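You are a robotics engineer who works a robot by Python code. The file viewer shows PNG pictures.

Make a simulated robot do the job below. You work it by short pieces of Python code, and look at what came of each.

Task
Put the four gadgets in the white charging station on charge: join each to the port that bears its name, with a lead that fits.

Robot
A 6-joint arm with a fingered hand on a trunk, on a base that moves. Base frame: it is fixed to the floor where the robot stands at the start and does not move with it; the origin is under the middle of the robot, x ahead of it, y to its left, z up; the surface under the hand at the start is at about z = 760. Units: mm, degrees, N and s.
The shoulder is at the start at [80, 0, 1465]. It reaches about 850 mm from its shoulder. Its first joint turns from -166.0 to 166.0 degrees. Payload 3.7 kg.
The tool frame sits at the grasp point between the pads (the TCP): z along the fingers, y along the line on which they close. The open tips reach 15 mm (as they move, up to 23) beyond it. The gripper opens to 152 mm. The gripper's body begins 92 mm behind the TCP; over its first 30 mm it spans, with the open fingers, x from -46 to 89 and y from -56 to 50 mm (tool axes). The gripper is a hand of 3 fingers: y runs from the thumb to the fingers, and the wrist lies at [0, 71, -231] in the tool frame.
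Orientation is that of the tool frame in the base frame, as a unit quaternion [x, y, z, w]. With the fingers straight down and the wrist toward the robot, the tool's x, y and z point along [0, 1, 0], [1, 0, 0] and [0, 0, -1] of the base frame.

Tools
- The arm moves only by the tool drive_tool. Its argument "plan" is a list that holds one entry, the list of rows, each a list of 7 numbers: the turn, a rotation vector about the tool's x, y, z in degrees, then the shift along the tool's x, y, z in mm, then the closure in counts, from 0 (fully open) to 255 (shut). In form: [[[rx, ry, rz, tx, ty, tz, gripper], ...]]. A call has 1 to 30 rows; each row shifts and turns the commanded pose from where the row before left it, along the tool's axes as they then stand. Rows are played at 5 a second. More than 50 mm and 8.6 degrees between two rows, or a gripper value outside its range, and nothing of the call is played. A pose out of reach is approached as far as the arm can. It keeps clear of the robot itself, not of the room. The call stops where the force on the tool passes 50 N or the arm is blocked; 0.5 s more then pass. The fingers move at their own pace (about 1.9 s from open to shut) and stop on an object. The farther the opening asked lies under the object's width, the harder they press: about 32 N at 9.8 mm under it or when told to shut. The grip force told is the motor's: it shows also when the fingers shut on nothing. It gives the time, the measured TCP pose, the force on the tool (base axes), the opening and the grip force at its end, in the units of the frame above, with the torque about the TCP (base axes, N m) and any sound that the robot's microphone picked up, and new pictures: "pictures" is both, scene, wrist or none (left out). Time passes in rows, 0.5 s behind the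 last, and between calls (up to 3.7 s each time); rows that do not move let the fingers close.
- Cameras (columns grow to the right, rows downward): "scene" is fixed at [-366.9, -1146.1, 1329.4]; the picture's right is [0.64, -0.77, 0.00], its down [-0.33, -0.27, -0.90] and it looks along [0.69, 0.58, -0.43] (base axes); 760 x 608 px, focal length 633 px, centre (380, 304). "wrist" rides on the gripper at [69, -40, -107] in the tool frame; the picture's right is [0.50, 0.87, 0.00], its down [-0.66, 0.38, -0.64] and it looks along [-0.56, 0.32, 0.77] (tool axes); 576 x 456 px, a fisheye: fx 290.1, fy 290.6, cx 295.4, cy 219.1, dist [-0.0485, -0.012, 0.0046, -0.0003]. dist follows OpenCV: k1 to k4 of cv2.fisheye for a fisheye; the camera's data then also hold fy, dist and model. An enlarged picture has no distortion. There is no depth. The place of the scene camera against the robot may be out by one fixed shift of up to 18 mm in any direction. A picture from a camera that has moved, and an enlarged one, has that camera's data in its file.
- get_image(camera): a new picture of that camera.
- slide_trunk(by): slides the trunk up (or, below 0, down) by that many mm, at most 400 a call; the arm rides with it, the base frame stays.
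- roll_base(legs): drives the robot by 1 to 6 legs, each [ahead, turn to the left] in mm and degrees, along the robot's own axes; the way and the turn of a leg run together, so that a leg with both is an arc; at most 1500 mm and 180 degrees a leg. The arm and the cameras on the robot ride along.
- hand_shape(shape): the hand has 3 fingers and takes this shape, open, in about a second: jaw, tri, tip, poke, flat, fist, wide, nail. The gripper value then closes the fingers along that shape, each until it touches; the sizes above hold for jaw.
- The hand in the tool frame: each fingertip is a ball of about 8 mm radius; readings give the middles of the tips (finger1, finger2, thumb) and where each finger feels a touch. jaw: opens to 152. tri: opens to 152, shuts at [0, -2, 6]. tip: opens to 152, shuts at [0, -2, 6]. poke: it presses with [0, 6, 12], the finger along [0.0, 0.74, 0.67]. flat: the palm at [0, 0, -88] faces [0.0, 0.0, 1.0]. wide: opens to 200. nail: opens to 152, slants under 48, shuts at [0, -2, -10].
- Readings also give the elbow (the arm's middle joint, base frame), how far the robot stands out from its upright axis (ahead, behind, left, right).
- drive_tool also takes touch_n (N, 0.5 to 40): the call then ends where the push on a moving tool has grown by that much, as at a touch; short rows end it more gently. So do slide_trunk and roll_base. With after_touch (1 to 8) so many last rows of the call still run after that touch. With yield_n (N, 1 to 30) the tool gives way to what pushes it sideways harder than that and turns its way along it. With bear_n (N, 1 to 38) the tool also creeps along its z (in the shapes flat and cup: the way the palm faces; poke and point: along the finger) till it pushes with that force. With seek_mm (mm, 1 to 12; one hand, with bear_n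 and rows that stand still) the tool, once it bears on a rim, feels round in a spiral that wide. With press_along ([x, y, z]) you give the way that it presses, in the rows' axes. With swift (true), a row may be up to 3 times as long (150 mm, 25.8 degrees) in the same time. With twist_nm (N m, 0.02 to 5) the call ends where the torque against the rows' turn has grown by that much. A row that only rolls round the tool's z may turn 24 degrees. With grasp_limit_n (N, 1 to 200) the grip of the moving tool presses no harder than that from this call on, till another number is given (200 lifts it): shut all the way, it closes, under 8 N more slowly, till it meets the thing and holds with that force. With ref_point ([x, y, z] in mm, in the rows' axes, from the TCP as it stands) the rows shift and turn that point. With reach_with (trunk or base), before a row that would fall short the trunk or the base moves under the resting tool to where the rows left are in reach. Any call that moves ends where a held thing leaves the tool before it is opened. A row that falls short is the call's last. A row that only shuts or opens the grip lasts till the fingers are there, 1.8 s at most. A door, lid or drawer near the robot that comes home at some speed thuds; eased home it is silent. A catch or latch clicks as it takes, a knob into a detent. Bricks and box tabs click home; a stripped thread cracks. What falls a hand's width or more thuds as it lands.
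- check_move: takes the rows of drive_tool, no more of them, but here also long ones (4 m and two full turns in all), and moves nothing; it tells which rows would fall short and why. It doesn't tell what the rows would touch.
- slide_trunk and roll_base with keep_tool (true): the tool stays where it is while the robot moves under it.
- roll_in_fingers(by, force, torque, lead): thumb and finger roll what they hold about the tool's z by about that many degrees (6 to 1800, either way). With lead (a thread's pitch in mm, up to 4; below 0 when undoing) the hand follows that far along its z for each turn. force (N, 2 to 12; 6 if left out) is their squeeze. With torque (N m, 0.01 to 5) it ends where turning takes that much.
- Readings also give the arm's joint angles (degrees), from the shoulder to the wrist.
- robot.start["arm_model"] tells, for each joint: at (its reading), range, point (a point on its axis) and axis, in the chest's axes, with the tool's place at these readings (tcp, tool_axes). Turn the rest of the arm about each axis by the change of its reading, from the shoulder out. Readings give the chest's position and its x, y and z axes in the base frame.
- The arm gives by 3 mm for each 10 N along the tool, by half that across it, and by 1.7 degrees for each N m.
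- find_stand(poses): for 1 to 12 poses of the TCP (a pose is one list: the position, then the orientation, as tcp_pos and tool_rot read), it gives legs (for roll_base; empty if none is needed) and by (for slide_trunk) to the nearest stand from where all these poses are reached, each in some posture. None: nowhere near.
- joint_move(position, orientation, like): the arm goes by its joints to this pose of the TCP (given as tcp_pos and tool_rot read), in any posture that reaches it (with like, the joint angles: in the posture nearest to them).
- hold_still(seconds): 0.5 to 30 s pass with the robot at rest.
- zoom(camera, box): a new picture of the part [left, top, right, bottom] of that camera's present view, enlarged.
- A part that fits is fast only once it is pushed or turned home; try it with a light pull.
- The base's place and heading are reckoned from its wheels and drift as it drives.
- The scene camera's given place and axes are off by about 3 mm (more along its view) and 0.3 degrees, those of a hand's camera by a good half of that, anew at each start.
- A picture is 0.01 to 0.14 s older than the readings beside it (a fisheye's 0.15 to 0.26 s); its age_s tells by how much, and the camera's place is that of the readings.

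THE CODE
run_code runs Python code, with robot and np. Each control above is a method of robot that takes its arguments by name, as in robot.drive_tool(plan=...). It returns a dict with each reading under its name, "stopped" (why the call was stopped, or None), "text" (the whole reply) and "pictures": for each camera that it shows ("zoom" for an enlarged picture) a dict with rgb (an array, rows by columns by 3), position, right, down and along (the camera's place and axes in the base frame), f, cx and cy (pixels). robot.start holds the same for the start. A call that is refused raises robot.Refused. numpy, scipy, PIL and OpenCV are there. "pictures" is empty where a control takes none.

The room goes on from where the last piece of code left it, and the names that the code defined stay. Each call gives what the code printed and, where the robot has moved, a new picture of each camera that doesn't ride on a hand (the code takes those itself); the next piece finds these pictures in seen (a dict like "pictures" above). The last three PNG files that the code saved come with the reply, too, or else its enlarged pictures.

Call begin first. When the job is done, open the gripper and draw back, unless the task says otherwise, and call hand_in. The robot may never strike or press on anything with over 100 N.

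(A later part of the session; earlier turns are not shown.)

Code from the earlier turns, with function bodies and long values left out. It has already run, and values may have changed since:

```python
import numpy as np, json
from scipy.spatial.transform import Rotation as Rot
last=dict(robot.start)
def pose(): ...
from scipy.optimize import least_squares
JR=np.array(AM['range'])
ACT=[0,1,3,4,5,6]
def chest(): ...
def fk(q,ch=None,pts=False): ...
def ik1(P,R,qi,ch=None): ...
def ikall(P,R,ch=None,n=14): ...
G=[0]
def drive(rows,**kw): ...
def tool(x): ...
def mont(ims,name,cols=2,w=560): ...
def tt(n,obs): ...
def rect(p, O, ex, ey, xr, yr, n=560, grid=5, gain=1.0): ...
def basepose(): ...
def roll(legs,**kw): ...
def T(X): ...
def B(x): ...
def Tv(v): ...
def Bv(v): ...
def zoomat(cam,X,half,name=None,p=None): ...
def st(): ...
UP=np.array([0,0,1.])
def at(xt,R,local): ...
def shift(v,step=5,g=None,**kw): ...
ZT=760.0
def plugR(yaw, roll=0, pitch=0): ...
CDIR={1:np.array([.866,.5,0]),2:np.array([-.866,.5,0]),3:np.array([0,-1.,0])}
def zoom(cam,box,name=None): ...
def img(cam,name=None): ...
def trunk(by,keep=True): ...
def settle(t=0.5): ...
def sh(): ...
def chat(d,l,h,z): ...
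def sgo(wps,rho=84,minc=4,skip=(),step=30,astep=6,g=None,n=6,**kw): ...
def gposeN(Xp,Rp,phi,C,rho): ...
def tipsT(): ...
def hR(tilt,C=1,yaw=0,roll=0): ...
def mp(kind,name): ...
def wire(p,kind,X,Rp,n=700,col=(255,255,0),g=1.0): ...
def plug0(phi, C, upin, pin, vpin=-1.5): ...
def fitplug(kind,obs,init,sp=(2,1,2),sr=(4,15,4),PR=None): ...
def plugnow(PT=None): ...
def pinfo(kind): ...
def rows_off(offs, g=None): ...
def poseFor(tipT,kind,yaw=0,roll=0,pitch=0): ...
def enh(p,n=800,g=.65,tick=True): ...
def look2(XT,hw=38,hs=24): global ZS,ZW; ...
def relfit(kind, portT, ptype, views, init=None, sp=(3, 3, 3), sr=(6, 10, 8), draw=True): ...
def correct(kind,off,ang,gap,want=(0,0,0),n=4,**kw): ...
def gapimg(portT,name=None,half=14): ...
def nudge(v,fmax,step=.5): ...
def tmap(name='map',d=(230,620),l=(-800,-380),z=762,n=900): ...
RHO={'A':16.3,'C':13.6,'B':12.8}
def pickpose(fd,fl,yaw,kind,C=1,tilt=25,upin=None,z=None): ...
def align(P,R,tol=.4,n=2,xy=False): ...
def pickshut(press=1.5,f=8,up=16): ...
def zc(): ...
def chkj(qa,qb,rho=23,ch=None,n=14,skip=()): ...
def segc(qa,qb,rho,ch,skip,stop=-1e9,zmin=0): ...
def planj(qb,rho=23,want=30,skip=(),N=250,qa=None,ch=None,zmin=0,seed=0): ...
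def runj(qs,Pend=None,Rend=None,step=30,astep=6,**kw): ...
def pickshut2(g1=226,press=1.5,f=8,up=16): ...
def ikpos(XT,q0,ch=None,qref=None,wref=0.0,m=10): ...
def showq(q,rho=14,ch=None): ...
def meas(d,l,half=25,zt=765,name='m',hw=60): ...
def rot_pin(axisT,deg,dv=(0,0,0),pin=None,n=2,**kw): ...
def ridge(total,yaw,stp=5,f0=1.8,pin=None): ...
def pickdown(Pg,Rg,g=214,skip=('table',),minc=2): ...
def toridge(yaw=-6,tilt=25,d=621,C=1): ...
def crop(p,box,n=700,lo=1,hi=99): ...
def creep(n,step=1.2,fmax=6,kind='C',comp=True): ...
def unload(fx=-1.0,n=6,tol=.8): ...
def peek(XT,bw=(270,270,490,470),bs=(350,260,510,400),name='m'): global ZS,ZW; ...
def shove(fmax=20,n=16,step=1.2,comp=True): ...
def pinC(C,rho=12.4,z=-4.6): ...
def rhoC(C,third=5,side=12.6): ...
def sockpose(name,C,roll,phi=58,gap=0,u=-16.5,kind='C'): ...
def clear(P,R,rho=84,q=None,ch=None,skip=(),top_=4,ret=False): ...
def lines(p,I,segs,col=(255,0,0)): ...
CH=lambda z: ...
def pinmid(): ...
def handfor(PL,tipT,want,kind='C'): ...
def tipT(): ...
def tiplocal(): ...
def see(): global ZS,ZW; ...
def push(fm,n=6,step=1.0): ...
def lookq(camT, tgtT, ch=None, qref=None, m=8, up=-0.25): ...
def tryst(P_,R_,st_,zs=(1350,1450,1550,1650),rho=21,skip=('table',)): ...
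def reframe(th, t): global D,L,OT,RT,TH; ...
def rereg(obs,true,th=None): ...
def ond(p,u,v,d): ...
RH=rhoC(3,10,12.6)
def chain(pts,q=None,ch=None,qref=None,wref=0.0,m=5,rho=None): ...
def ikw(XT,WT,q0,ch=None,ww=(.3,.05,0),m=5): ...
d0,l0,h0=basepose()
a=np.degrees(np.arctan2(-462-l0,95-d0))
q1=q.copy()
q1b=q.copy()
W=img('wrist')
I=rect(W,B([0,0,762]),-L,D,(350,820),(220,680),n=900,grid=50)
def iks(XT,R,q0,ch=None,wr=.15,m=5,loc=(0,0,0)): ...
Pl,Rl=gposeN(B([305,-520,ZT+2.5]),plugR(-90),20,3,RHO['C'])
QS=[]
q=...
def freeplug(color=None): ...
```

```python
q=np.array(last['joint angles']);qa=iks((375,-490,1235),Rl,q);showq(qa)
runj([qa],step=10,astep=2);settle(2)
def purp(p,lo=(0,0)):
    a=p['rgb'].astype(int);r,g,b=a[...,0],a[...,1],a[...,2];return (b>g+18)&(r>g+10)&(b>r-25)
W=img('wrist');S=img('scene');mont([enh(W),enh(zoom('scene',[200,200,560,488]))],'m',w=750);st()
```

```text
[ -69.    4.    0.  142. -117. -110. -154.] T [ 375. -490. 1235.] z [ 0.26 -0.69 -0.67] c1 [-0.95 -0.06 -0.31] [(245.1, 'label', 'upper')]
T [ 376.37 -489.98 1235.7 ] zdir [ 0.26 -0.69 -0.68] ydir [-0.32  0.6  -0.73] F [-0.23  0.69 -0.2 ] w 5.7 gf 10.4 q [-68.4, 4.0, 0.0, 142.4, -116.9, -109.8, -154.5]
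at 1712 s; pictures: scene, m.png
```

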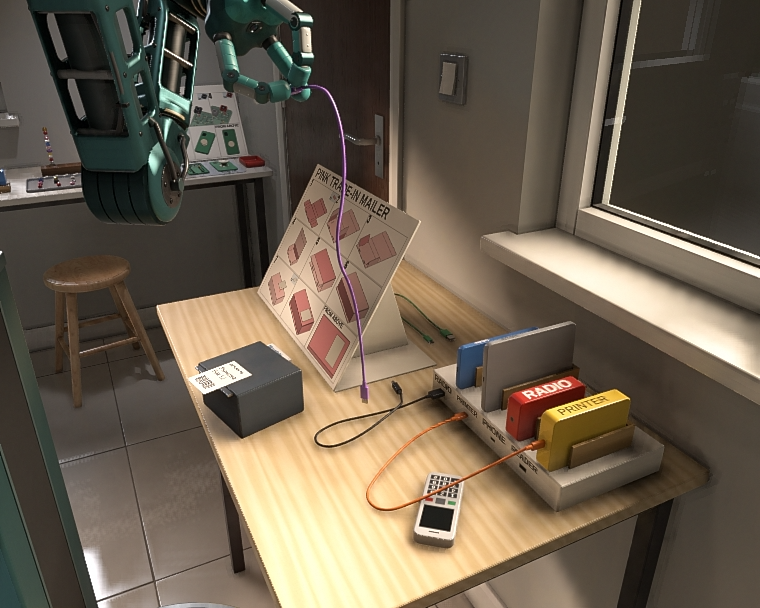

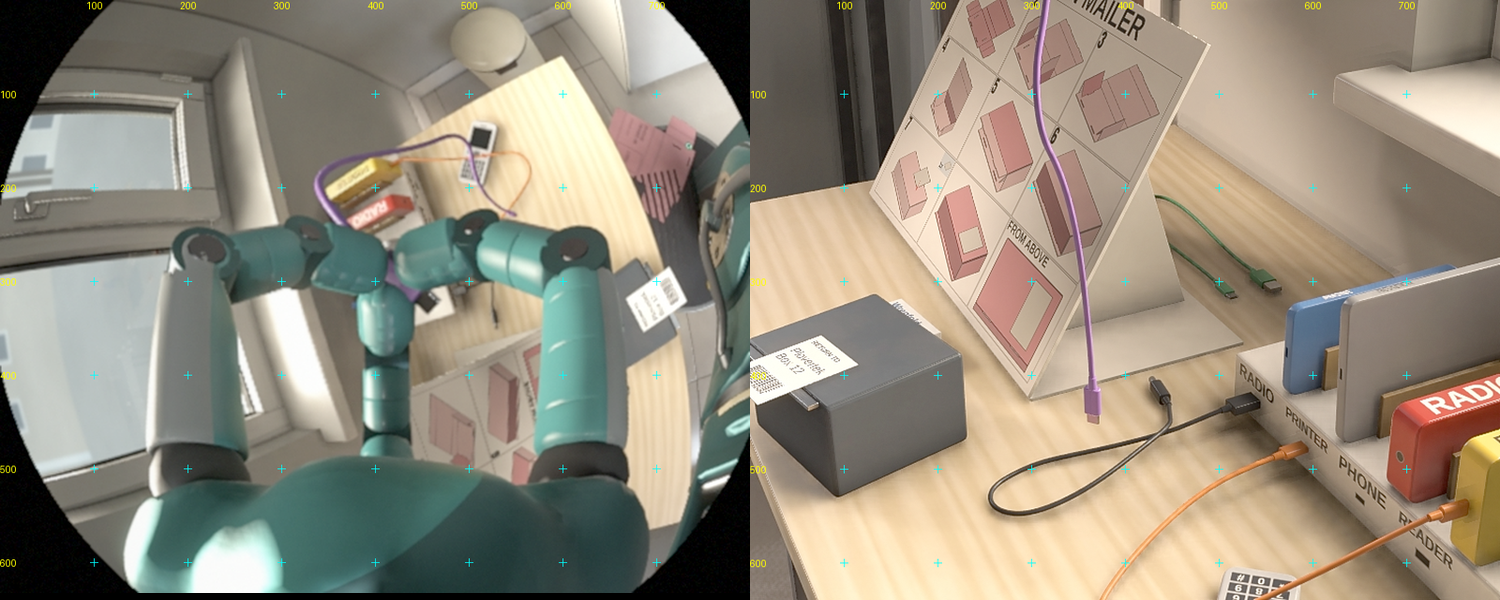

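```python
fp=tt('free',[(W,547*576/800,228*576/800),(S,364.5,398)]);print(fp-T(last['tcp_pos']))
q=np.array(last['joint angles']);c=chest()
for dz,p in [(-110,(345,-490,1125)),(-110,(345,-560,1060)),(-110,(330,-600,980)),(-110,(315,-580,900)),(-110,(305,-540,820)),(-110,T(Pl+UP*12))]:
    ch=(c[0]+UP*dz,c[1]);q=iks(p,Rl,q,ch);P,R=fk(q,ch);print(np.round(q),'T',np.round(T(P)),'z',Tv(R[:,2]),'c3',Tv(R@CDIR[3]),clear(P,R,RH,q,ch)[:1])
```

```text
free [ 421.63 -556.69  860.51] [0.7, 0.7]
[  45.26  -66.71 -375.19]
[ -80.   -3.    0.  142. -121. -110. -160.] T [ 346. -490. 1126.] z [ 0.28 -0.77 -0.58] c3 [ 0.47 -0.41  0.78] [(141.9, 'label', 'upper')]
[ -61.  -15.    0.  142. -101. -110. -150.] T [ 346. -561. 1060.] z [ 0.11 -0.76 -0.64] c3 [ 0.57 -0.48  0.67] [(179.4, 'label', 'upper')]
[ -34.  -21.    0.  142.  -78. -110. -123.] T [ 330. -600.  980.] z [ 0.03 -0.5  -0.86] c3 [ 0.24 -0.84  0.49] [(183.0, 'disp', 'f2.1.1.0')]
[ -28.  -25.    0.  134.  -61. -110. -100.] T [ 315. -580.  900.] z [ 0.03 -0.3  -0.95] c3 [ 0.05 -0.95  0.3 ] [(126.4, 'disp', 'f2.1.0.7')]
[ -38.  -26.    0.  119.  -52. -110.  -78.] T [ 305. -540.  820.] z [ 0.02 -0.23 -0.97] c3 [ 0.06 -0.97  0.23] [(49.3, 'disp', 'f2.1.1.0')]
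[ -44.  -22.    0.  106.  -49. -110.  -66.] T [ 305. -528.  772.] z [ 0.01 -0.26 -0.96] c3 [ 0.04 -0.96  0.26] [(12.0, 'table', 'f2.0.0.0')]
at 1712 s; pictures: none, as the robot has not moved
```

```python
roll([[-62,0]]);settle(1.5);trunk(-105,keep=False);settle(1)
q=np.array(last['joint angles']);QS=[]
for p in [(320,-520,1095),(320,-580,1040),(315,-610,980)]:
    q=iks(p,Rl,q);QS.append(q);P,R=fk(q);print(np.round(q),'T',np.round(T(P)),'z',Tv(R[:,2]),'c3',Tv(R@CDIR[3]),clear(P,R,RH,q)[:1])
a=enh(zoom('scene',[160,330,520,608]))
runj(QS,step=10,astep=3);settle();sh()
mont([a,enh(zoom('scene',[160,330,520,608]))],'m',w=750)
```

```text
roll None [  26.22 -455.81  -11.8 ]
trunk None 1373.7
[ -58.   -3.    0.  142. -107. -110. -147.] T [ 320. -520. 1095.] z [ 0.19 -0.69 -0.7 ] c3 [ 0.32 -0.63  0.71] [(164.4, 'label', 'upper')]
[ -34.   -7.    0.  142.  -88. -110. -135.] T [ 320. -580. 1040.] z [ 0.07 -0.56 -0.82] c3 [ 0.17 -0.81  0.56] [(177.5, 'label', 'upper')]
[ -15.   -8.    0.  137.  -69. -110. -125.] T [ 315. -610.  980.] z [-0.01 -0.36 -0.93] c3 [ 0.   -0.93  0.36] [(180.0, 'label', 'upper')]
T [ 314.82 -611.04  978.4 ] F [0.32 0.08 0.25] w 5.7 gf 9.8 tips [[11.9, 5.8, -9.8], [-10.2, 5.6, -9.7], [-0.2, -9.6, -11.0]] touch [[3.9, 6.4, -7.1], [-4.8, 6.0, -5.4], [0.5, -4.0, -2.6]]
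at 1726 s; pictures: scene, m.png
```

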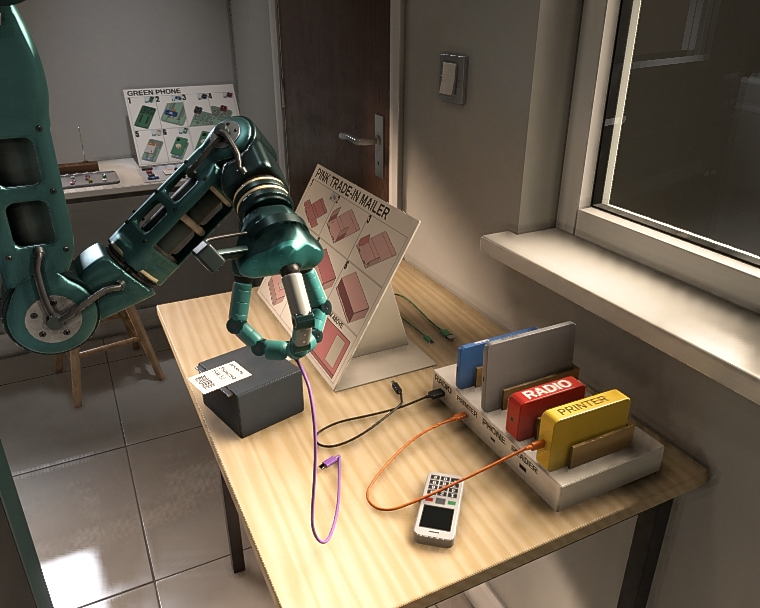

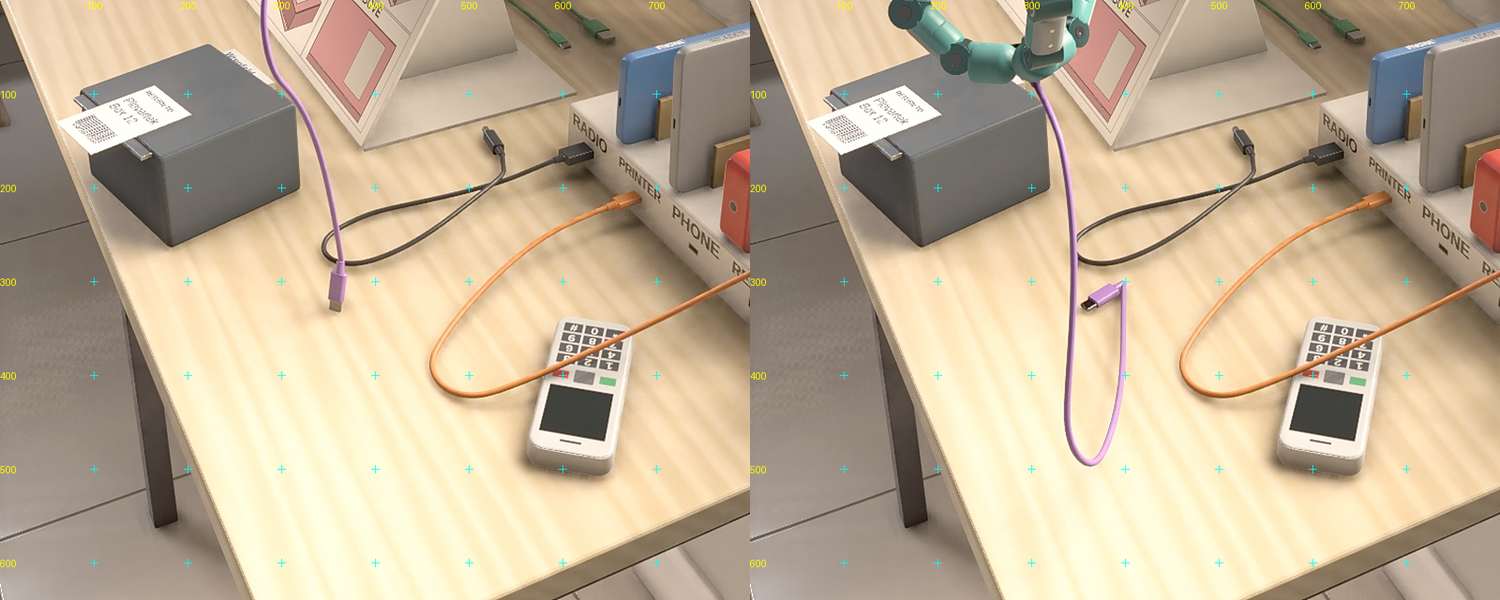

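```python
Pl,Rl=gposeN(B([298,-520,ZT+2.5]),plugR(-85),20,3,RHO['C'])
q=np.array(last['joint angles']);QS=[]
for p in [(312,-580,910),(305,-545,850),T(Pl+UP*35)]:
    q=iks(p,Rl,q);QS.append(q);P,R=fk(q);print(np.round(q),'T',np.round(T(P)),'z',Tv(R[:,2]),'c3',Tv(R@CDIR[3]),clear(P,R,RH,q)[:1])
runj(QS,step=10,astep=3);settle();sh()
enh(zoom('scene',[160,330,520,608])).save('m.png')
```

```text
[ -22.  -15.    0.  128.  -63. -106. -108.] T [ 312. -580.  910.] z [ 0.02 -0.33 -0.94] c3 [ 0.09 -0.94  0.33] [(130.3, 'disp', 'f2.1.0.7')]
[ -31.  -16.    0.  116.  -60. -107.  -91.] T [ 305. -545.  850.] z [ 0.02 -0.32 -0.95] c3 [ 0.09 -0.94  0.32] [(63.4, 'disp', 'f2.1.1.0')]
[ -37.  -16.    0.  103.  -57. -106.  -78.] T [ 299. -528.  796.] z [ 0.02 -0.33 -0.94] c3 [ 0.09 -0.94  0.33] [(25.7, 'disp', 'f2.1.1.0')]
T [ 296.67 -526.56  795.8 ] F [-0.09 -0.23 -0.24] w 5.6 gf 10.1 tips [[11.9, 5.8, -9.8], [-10.2, 5.6, -9.7], [-0.2, -9.6, -11.0]] touch [[4.0, 6.1, -5.8], [-5.3, 6.2, -4.7], [-0.4, -3.7, -2.9]]
at 1732 s; pictures: scene, m.png
```

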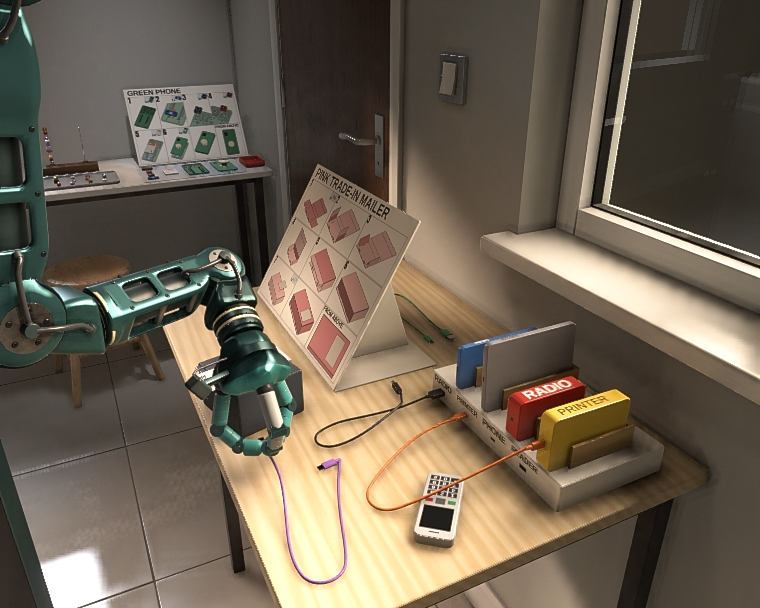

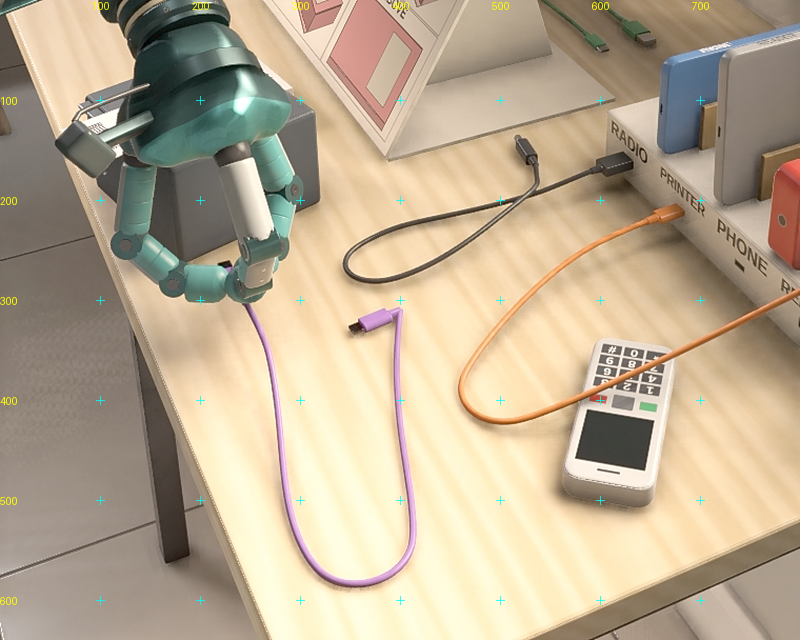

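```python
for yw in (95,70,45):
  P_,R_=gposeN(B([298,-520,ZT+2.5]),plugR(yw-180),20,3,RHO['C']);q,e=ik1(P_,R_,np.array(last['joint angles']));print('put',yw,q.round(),round(e),clear(P_,R_,18,q,skip=('table',))[:1])
  for C in (1,2):
    P_,R_=gposeN(B([298,-520,ZT+2.5]),plugR(yw),20,C,RHO['C'])
    for st_ in (basepose(),(90,-468,-12)): print('  pick',C,tryst(P_,R_,st_,zs=(1400,1470))[:2])
for C in (1,2):
    R_=hR(25,C,yaw=-6);P_=at([621,-520.8,877],R_,pinC(C));print(C,[(q.round(),clear(P_,R_,12.5,q,chat(90,-468,-12,1470),skip=('gPHONE',))[0]) for q in ikall(P_,R_,chat(90,-468,-12,1470))])
```

```text
put 95 [ -38.  -14.    0.   94.  -56. -102.  -70.] 0 [(1.8, 'disp', 'palm')]
  pick 1 [((16.9, 'disp', 'f1.1.1.0'), 1470, array([  5.,   2.,   0.,  63., -14., -96., -56.]), 19), ((16.9, 'disp', 'f1.1.1.0'), 1400, array([   5.,   -3.,    0.,   86.,  -16., -113.,  -61.]), 2)]
  pick 1 [((16.9, 'disp', 'f1.1.1.0'), 1470, array([  7.,  -9.,   0.,  75., -15., -96., -58.]), 19), ((16.9, 'disp', 'f1.1.1.0'), 1400, array([   7.,  -14.,    0.,   96.,  -17., -112.,  -62.]), 3)]
  pick 2 [((16.9, 'disp', 'f2.1.1.0'), 1470, array([  22.,  -16.,    0.,   81., -150.,   40.,  -21.]), 14), ((16.9, 'disp', 'f2.1.1.0'), 1400, array([  22.,  -21.,    0.,  101., -157.,   54.,  -12.]), 1)]
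  pick 2 [((16.9, 'disp', 'f2.1.1.0'), 1470, array([ 35., -24.,   0.,  86.,  37., -44., 141.]), 31), ((16.9, 'disp', 'f2.1.1.0'), 1470, array([  35.,  -24.,    0.,   86., -143.,   44.,  -39.]), 11)]
put 70 [ -29.   -6.    0.   86.  -49. -115.  -60.] 6 [(4.1, 'disp', 'palm')]
  pick 1 [((19.7, 'disp', 'f1.1.1.0'), 1470, array([ 12.,   0.,   0.,  66.,  -4., -99., -39.]), 16)]
  pick 1 [((19.7, 'disp', 'f1.1.1.0'), 1470, array([ 16., -10.,   0.,  76.,  -7., -99., -43.]), 16), ((19.7, 'disp', 'f1.1.1.0'), 1400, array([  16.,  -15.,    0.,   97.,   -7., -115.,  -45.]), 0)]
  pick 2 [((19.7, 'disp', 'f2.1.1.0'), 1400, array([  15.,  -25.,    0.,  103.,    2.,  -45., -152.]), 20), ((19.7, 'disp', 'f2.1.1.0'), 1470, array([  15.,  -20.,    0.,   83.,    3.,  -30., -153.]), 19)]
  pick 2 [((19.7, 'disp', 'f2.1.1.0'), 1470, array([  28.,  -28.,    0.,   88., -161.,   28.,    2.]), 3), ((19.7, 'disp', 'f2.1.1.0'), 1400, array([  28.,  -34.,    0.,  107.,   14.,  -41., -172.]), 0)]
put 45 [ -16.    2.    0.   71.  -39. -115.  -46.] 49 [(3.3, 'disp', 'f1.1.1.0')]
  pick 1 [((30.8, 'disp', 'cam'), 1470, array([ 18.,  -3.,   0.,  69.,   7., -99., -21.]), 16), ((30.8, 'disp', 'cam'), 1470, array([-162.,  -56.,    0.,   69.,   18.,   21.,  141.]), 2)]
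  pick 1 [((30.8, 'disp', 'cam'), 1470, array([ 24., -13.,   0.,  79.,   3., -99., -27.]), 16), ((30.8, 'disp', 'cam'), 1470, array([-156.,  -54.,    0.,   79.,   17.,   10.,  136.]), 8)]
  pick 2 [((30.9, 'disp', 'f2.1.1.0'), 1400, array([   2.,  -27.,    0.,  104.,  -24.,  -51., -102.]), 39), ((30.9, 'disp', 'f2.1.1.0'), 1470, array([  2., -21.,   0.,  84., -31., -38., -93.]), 45)]
  pick 2 [((30.9, 'disp', 'f2.1.1.0'), 1400, array([   6.,  -36.,    0.,  108.,  -25.,  -45., -103.]), 30), ((30.9, 'disp', 'f2.1.1.0'), 1470, array([  5., -30.,   0.,  88., -33., -33., -92.]), 36)]
1 [(array([  1.,  19.,   0.,  66.,  34., -88.,  43.]), (10.2, 'gREADER', 'f2.1.1.0'))]
2 [(array([-16.,  19.,   0.,  65., -34., -89., -40.]), (10.2, 'gREADER', 'f3.1.1.0'))]
at 1732 s; pictures: none, as the robot has not moved
```

```python
Pl,Rl=gposeN(B([296,-536,ZT+2.5]),plugR(-85),20,3,RHO['C'])
sgo((Pl+UP*9,Rl),rho=RH,step=5,skip=('table',))
shift([0,0,-14],step=1,touch_n=1.5);settle();sh()
G[0]=218;drive([[0,0,0,0,0,0,218]]*4);settle()
shift([0,0,25],step=3);shift([0,-10,90],step=10);settle()
trunk(100,keep=True)
Pg,Rg=gposeN(B([296,-536,ZT+2.5]),plugR(95),20,1,RHO['C'])
qh,e=ik1(Pg+UP*45,Rg,np.array([5,2,0,63,-14,-96,-56.]));print(qh,e)
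qs,c=planj(qh,19,30,N=300)
tmap()
```

```text
worst ((20.0, 'disp', 'palm'), array([ 296.69, -543.93,  769.5 ])) ikerr 0.0 q [ -33.74  -16.01    0.     97.36  -57.28 -100.    -73.84]
STOP: stopped in row 12: the force on the tool changed by as much as was asked; the commanded pose now lies on the row's line, as far along as the tool got []
T [ 297.82 -544.82  761.7 ] F [-0.04  0.15  1.71] w 6.4 gf 10.1 tips [[11.9, 5.8, -9.8], [-10.2, 5.6, -9.7], [-0.2, -9.6, -11.0]] touch [[4.3, 6.2, -6.2], [-5.1, 6.4, -5.0], [0.4, -4.6, -2.8]]
trunk None 1472.5
[   9.11   -1.33    0.     77.57  -16.88 -105.77  -62.43] 2.9370540728829483e-13
plan clear 40.5 [array([   9.,   -1.,    0.,   78.,  -17., -106.,  -62.])] [array([ 295.31, -528.07,  805.5 ])]
at 1747 s; pictures: scene, map.png
```

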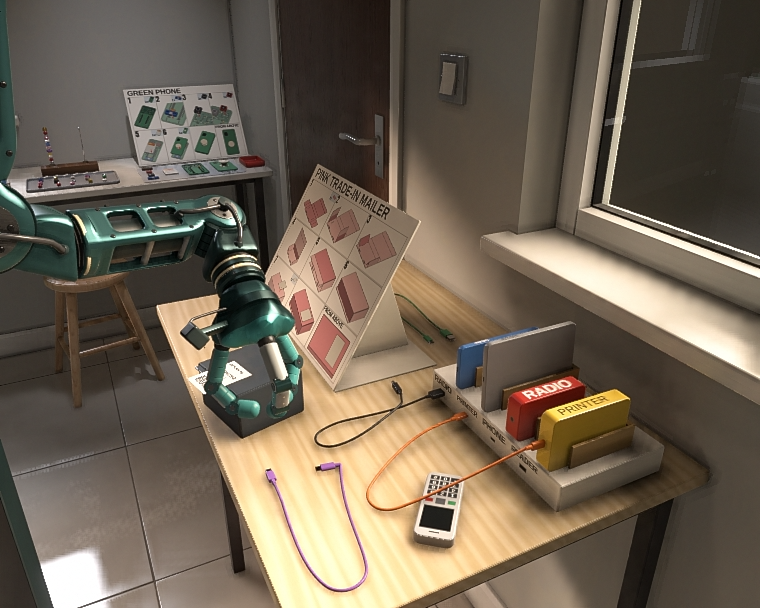

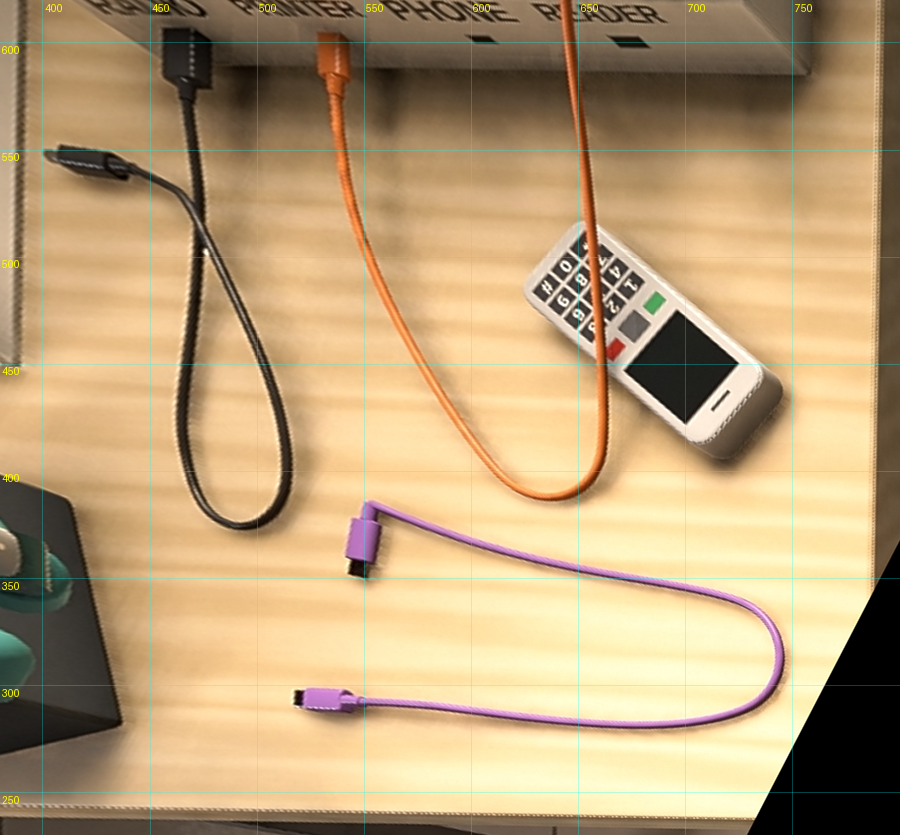

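```python
shift([0,0,30],step=10);roll([[72,0]])
qv=lookq([450,-620,930],[590,-620,778],qref=[10,0,0,90,20,-90,20]);qs,c=planj(qv,19,40)
```

```text
roll None [  96.79 -469.32  -12.  ]
[ 21.  22.   0.  55.  -0. -92. -53.] cam [ 450. -619.  930.] aim err 0.0 tip [ 550. -639.  845.] (12.7, 'gRADIO', 'f2.0.1.0')
plan clear 11.7 [array([ 21.,  22.,   0.,  55.,  -0., -92., -53.])] [array([ 550.26, -638.73,  844.75])]
at 1750 s; pictures: scene
```

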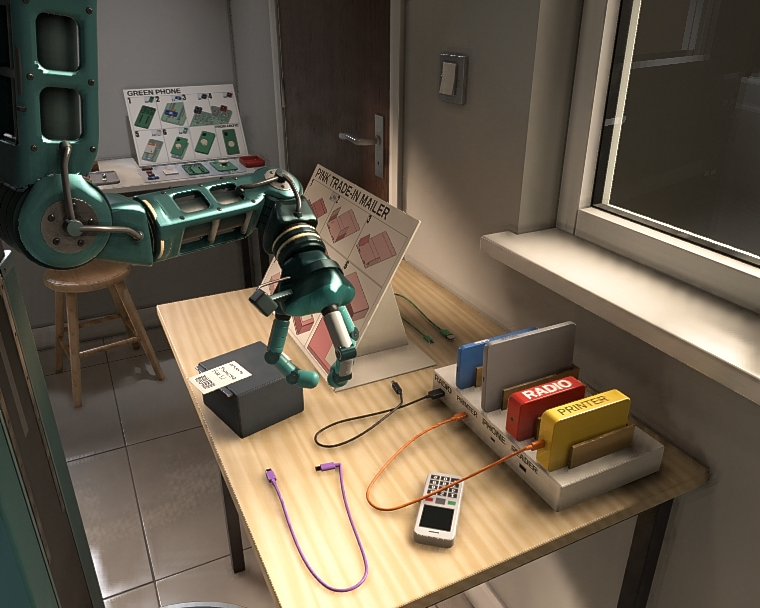

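```python
qv=lookq([395,-600,950],[590,-600,770],qref=[10,0,0,90,20,-90,0],up=-.35);qs,c=planj(qv,19,40)
assert c>35
runj(qs);settle()
W=img('wrist');z=zoomat('wrist',B([590,-600,790]),170,None,W)
a=rect(z,B([590,0,0]),-L,UP,(440,770),(750,880),n=1300,grid=10);a.save('m.png')
rect(z,B([0,0,760]),-L,D,(440,770),(520,640),n=1300,grid=10).save('m2.png');enh(W).save('zw.png')
```

```text
[  33.    7.    0.   78.   13. -101.  -50.] cam [ 395. -600.  950.] aim err 0.0 tip [ 498. -634.  873.] (73.3, 'pO2', 'f2.0.1.0')
plan clear 68.6 [array([  33.,    7.,    0.,   78.,   13., -101.,  -50.])] [array([ 498.23, -634.02,  872.6 ])]
at 1758 s; pictures: scene, m.png, m2.png, zw.png
```

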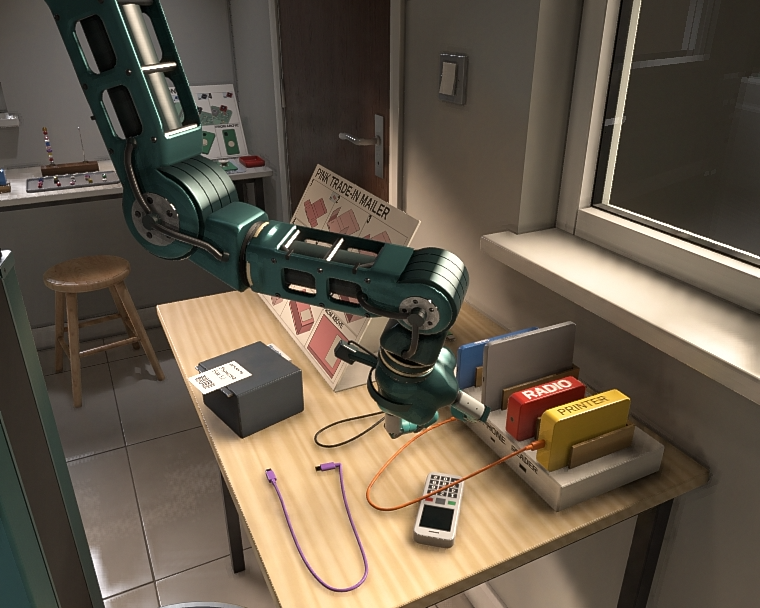

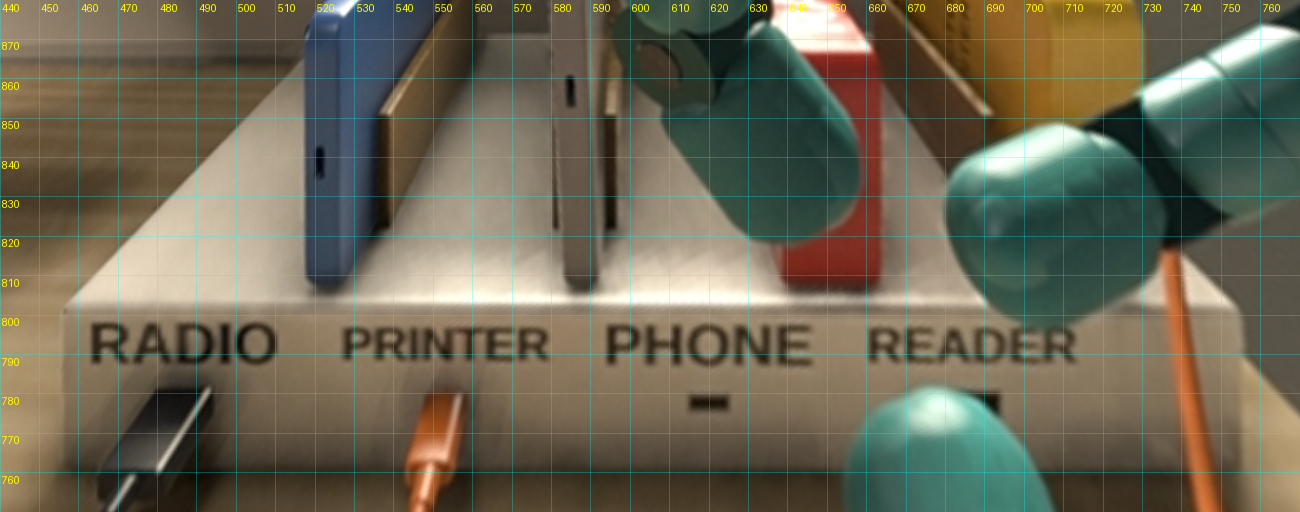

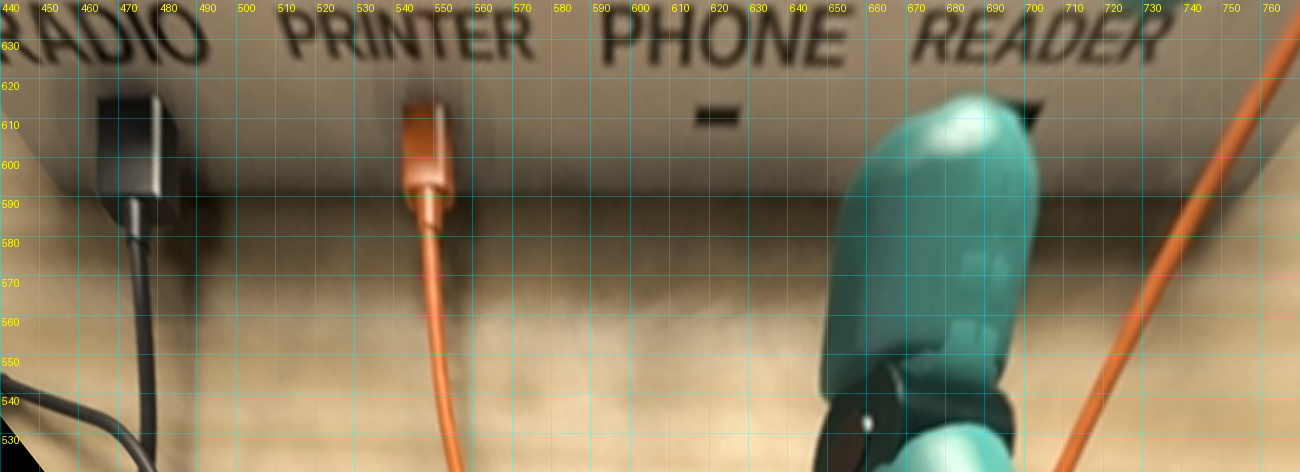

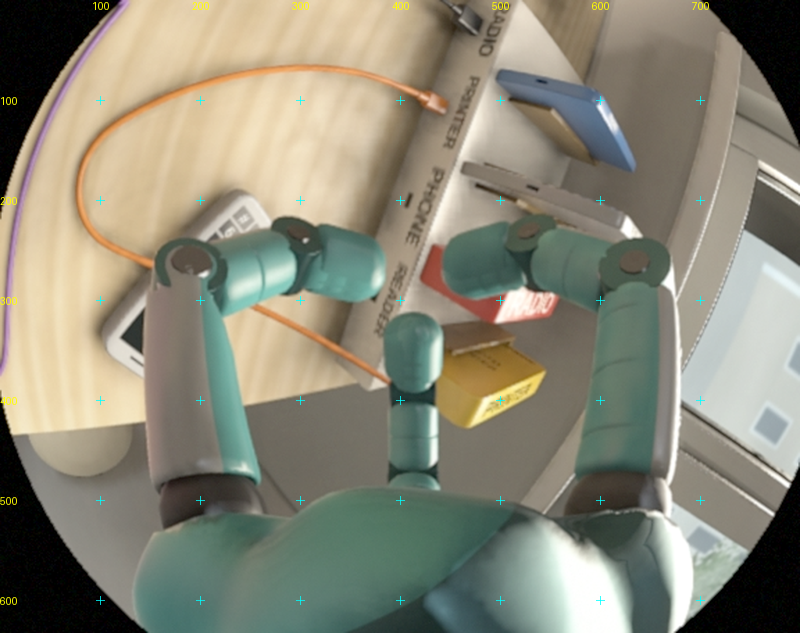

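```python
Pg,Rg=pickpose(294,-523,90,'C',1,20,-12.4)
qh,e=ik1(Pg+UP*40,Rg,np.array([7,-9,0,75,-15,-96,-58.]));print(qh,e)
qs,c=planj(qh,19,30,N=300);assert c>25
runj(qs,Pg+UP*40,Rg);settle()
z=meas(295,-530,half=25,zt=765,hw=70)
```

```text
[  13.81  -13.05    0.     87.79  -16.64 -104.4   -61.73] 7.046564773380574e-12
plan clear 38.2 [array([  14.,  -13.,    0.,   88.,  -17., -104.,  -62.])] [array([ 294.  , -527.44,  800.5 ])]
at 1762 s; pictures: scene, m.png
```

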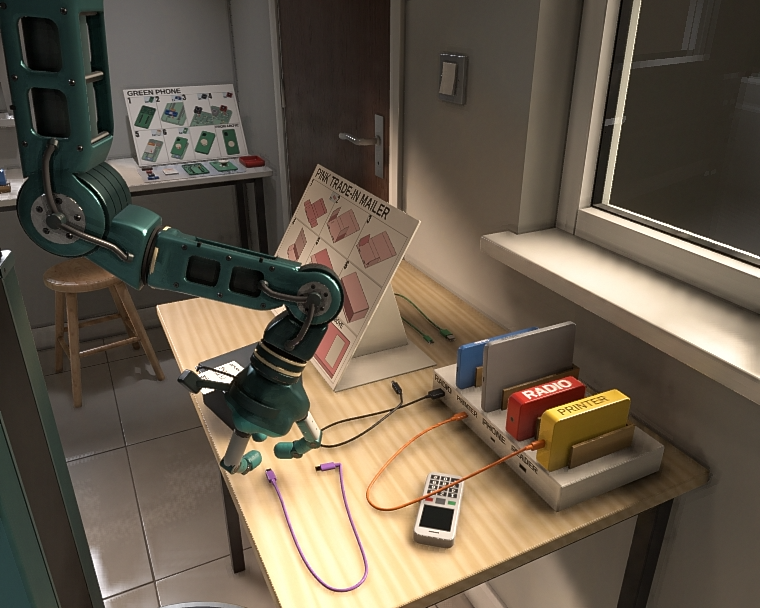

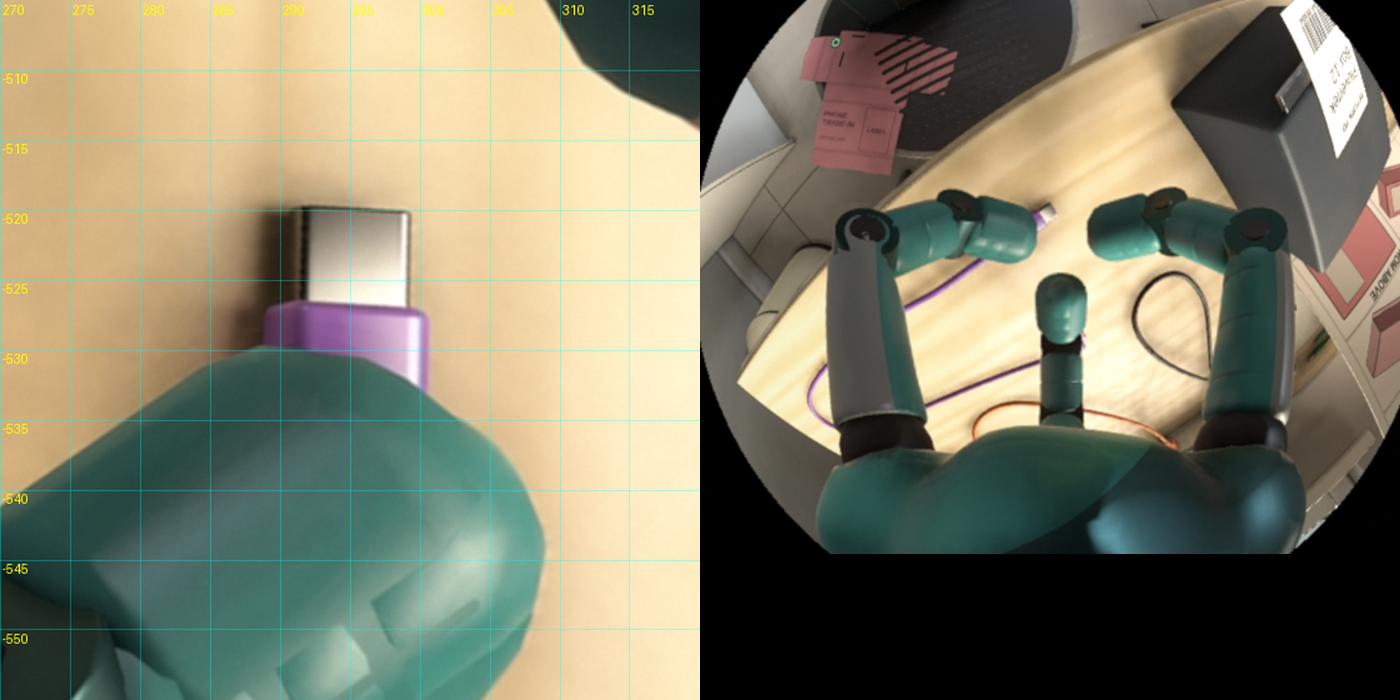

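```python
Pg,Rg=pickpose(295.2,-526.8,89,'C',1,20,-12.4)
z1=pickdown(Pg,Rg,g=216)
r=pickshut2(g1=226,up=14,f=7)
mont([enh(z1),enh(r[1])],'m',w=700)
```

```text
worst ((35.8, 'disp', 'f1.1.1.0'), array([ 295.  , -530.64,  778.55])) ikerr 0.0 q [ 15.03 -10.61   0.    79.43 -16.4  -98.68 -60.22]
STOP: stopped in row 6: the force on the tool changed by as much as was asked; the commanded pose now lies on the row's line, as far along as the tool got []
T [ 294.63 -533.3   762.4 ] F [0.07 0.02 0.87] w 23.3 gf 0.0 tips [[16.1, 9.4, -9.4], [-17.0, 10.7, -10.2], [-0.7, -20.4, -10.1]] touch [None, [-21.8, 7.0, -1.8], None]
err [-0.49 -2.06  1.9 ]
STOP: stopped in row 3: the force on the tool changed by as much as was asked; the commanded pose now lies on the row's line, as far along as the tool got []
T [ 294.58 -533.22  761.9 ] F [ 0.17 -0.23  0.65] w 17.6 gf 0.1 tips [[13.7, 7.6, -10.2], [-14.9, 7.8, -9.8], [0.5, -15.9, -9.8]] touch [None, None, [-5.3, -20.0, -1.5]]
T [ 294.77 -532.96  761.7 ] F [0.41 0.23 2.1 ] w 7.0 gf 5.3 tips [[4.0, 2.2, -13.8], [-12.8, 7.3, -10.3], [0.1, -13.4, -9.9]] touch [[-1.6, -0.6, -5.6], [-11.0, 1.1, -2.9], [-5.7, -8.7, -5.0]]
T [ 294.85 -532.91  775.4 ] F [ 0.4   0.25 -0.34] w 6.6 gf 4.8 tips [[5.3, 2.9, -12.5], [-11.6, 6.8, -10.1], [0.1, -13.4, -9.9]] touch [[-0.2, -0.4, -5.1], [-8.8, -0.1, -4.8], [-3.8, -7.9, -5.1]]
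at 1776 s; pictures: scene, m.png
```

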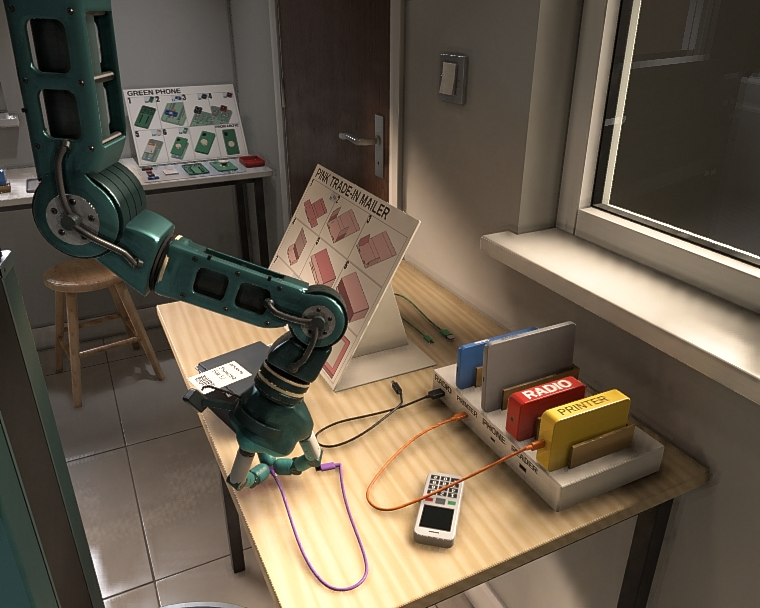

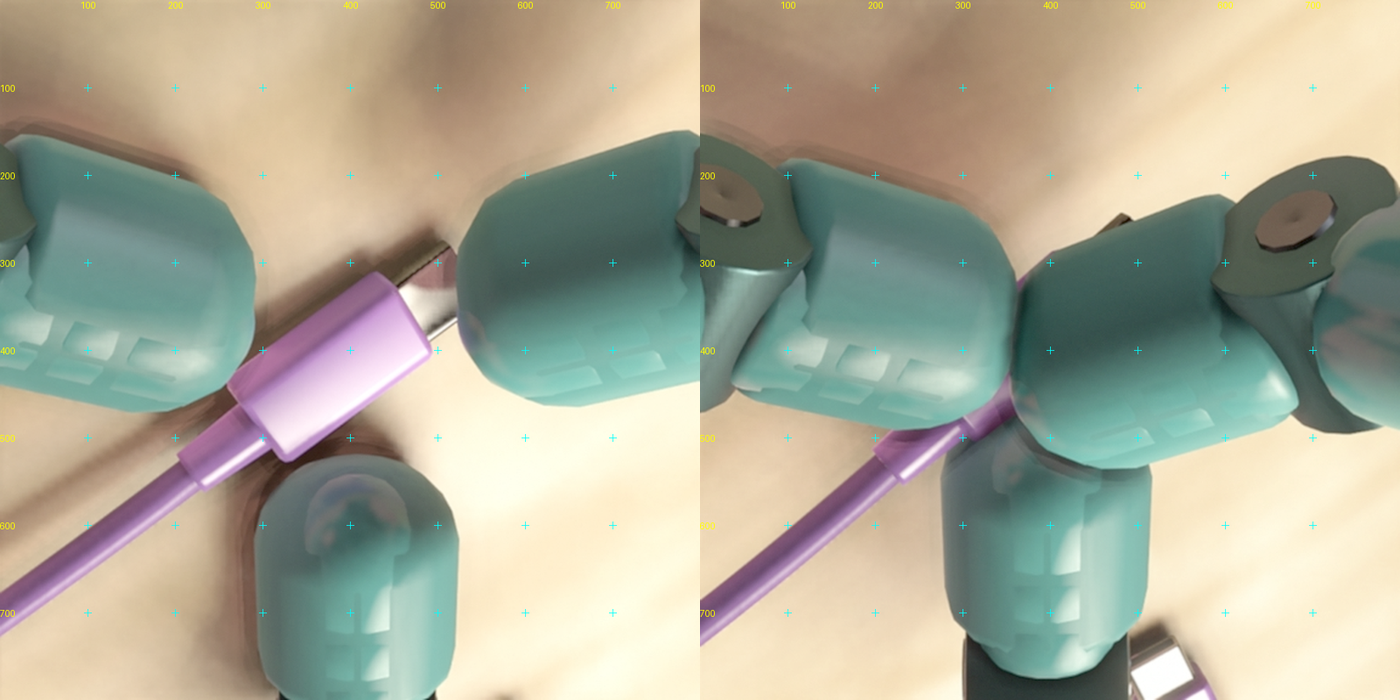

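```python
shift([0,0,-16],step=1.2,touch_n=1.5);settle()
G[0]=220;drive([[0,0,0,0,0,0,220]]*4);settle()
shift([0,3.2,1.5],step=1);settle();print(Tv(pose()[0]-Pg));z1=zoomat('wrist',tool([0,0,-5]),70)
r=pickshut2(g1=226,up=14,f=7);print(Tv(pose()[0]-Pg))
mont([enh(z1),enh(r[1])],'m',w=700)
```

```text
STOP: stopped in row 14: the force on the tool changed by as much as was asked; the commanded pose now lies on the row's line, as far along as the tool got []
[-0.61  2.35  4.4 ]
STOP: stopped in row 3: the force on the tool changed by as much as was asked; the commanded pose now lies on the row's line, as far along as the tool got []
T [ 295.78 -528.26  762.3 ] F [0.18 0.22 0.4 ] w 17.4 gf 0.1 tips [[13.5, 8.1, -9.1], [-14.0, 8.7, -10.1], [-0.2, -16.3, -10.1]] touch None
T [ 294.27 -529.42  762.4 ] F [0.22 0.27 0.7 ] w 8.7 gf 3.4 tips [[5.1, 4.0, -10.7], [-10.8, 5.7, -9.4], [0.6, -13.1, -10.6]] touch [[-0.5, 2.0, -4.2], [-10.5, 0.1, -4.4], [-5.3, -7.7, -5.7]]
T [ 295.92 -528.29  775.2 ] F [ 0.03  0.22 -0.26] w 7.4 gf 4.6 tips [[5.1, 4.0, -10.7], [-10.8, 5.7, -9.4], [-0.6, -13.6, -9.8]] touch [[0.4, 1.6, -4.8], [-7.8, -0.2, -5.2], [-4.6, -7.0, -4.6]]
[ 0.8   2.95 14.7 ]
at 1791 s; pictures: scene, m.png
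```

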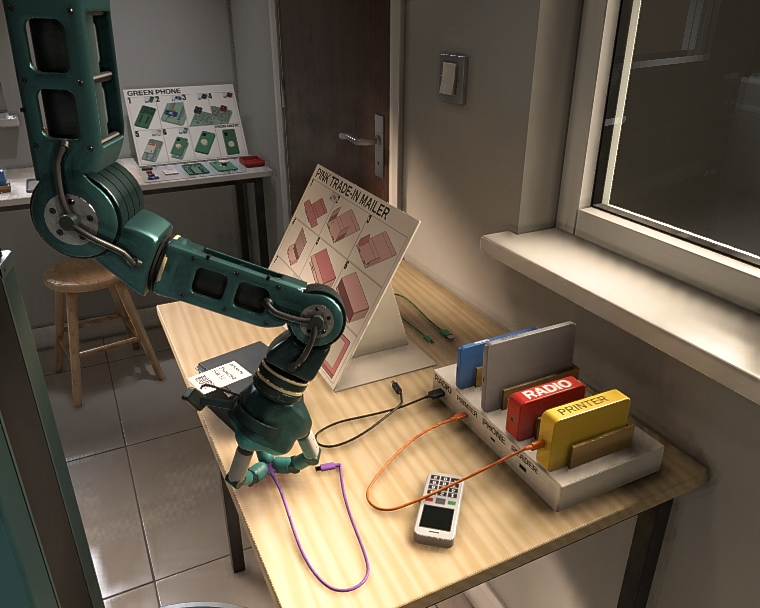

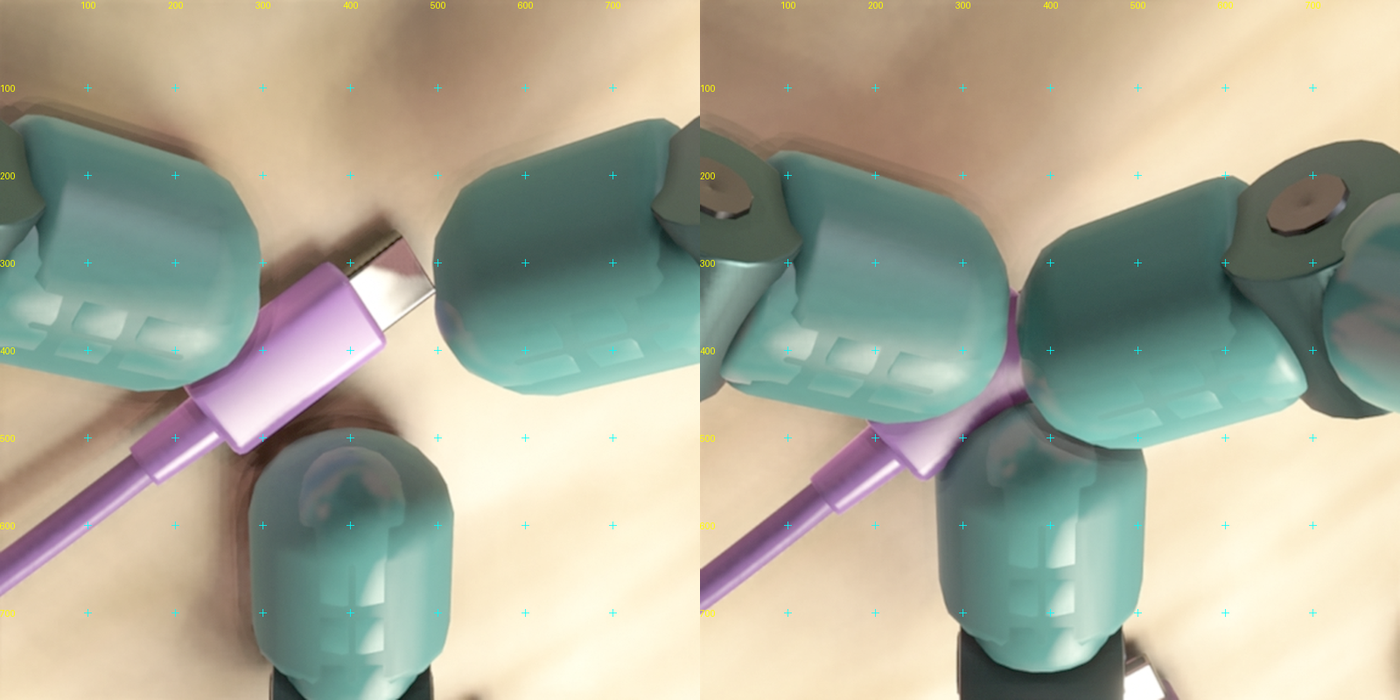

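```python
CC=1;PINC=pinC(1);RH=rhoC(1,7,12.8)
shift([10,-5,60],step=8)
toridge()
mont([enh(zoomat('wrist',tool(PINC),70)),enh(zoomat('scene',tool(PINC),30))],'m',w=700);print(tipsT())
```

```text
worst ((11.7, 'gREADER', 'f2.1.0.7'), array([ 628.52, -521.59,  889.45])) ikerr 19.9 q [  1.44  16.74   0.    71.53  33.81 -90.78  44.7 ]
Traceback (most recent call last):
  File "code309", line 3, in <module>
    toridge()
    ~~~~~~~^^
  File "code174", line 3, in toridge
    sgo([(at([x[0]-5,x[1],max(x[2],800)],pose()[1],PINC),pose()[1]),(at([520,-520,897],R_,PINC),R_),(at([d,-520.8,891],R_,PINC),R_)],rho=RH,step=15,astep=3,skip=('table',))
    ~~~^^^^^^^^^^^^^^^^^^^^^^^^^^^^^^^^^^^^^^^^^^^^^^^^^^^^^^^^^^^^^^^^^^^^^^^^^^^^^^^^^^^^^^^^^^^^^^^^^^^^^^^^^^^^^^^^^^^^^^^^^^^^^^^^^^^^^^^^^^^^^^^^^^^^^^^^^^^^^^^^^^^^^
  File "code58", line 4, in sgo
    if c<minc or e>2: raise RuntimeError('path not ok')
                      ^^^^^^^^^^^^^^^^^^^^^^^^^^^^^^^^^
RuntimeError: path not ok
at 1793 s; pictures: scene
```

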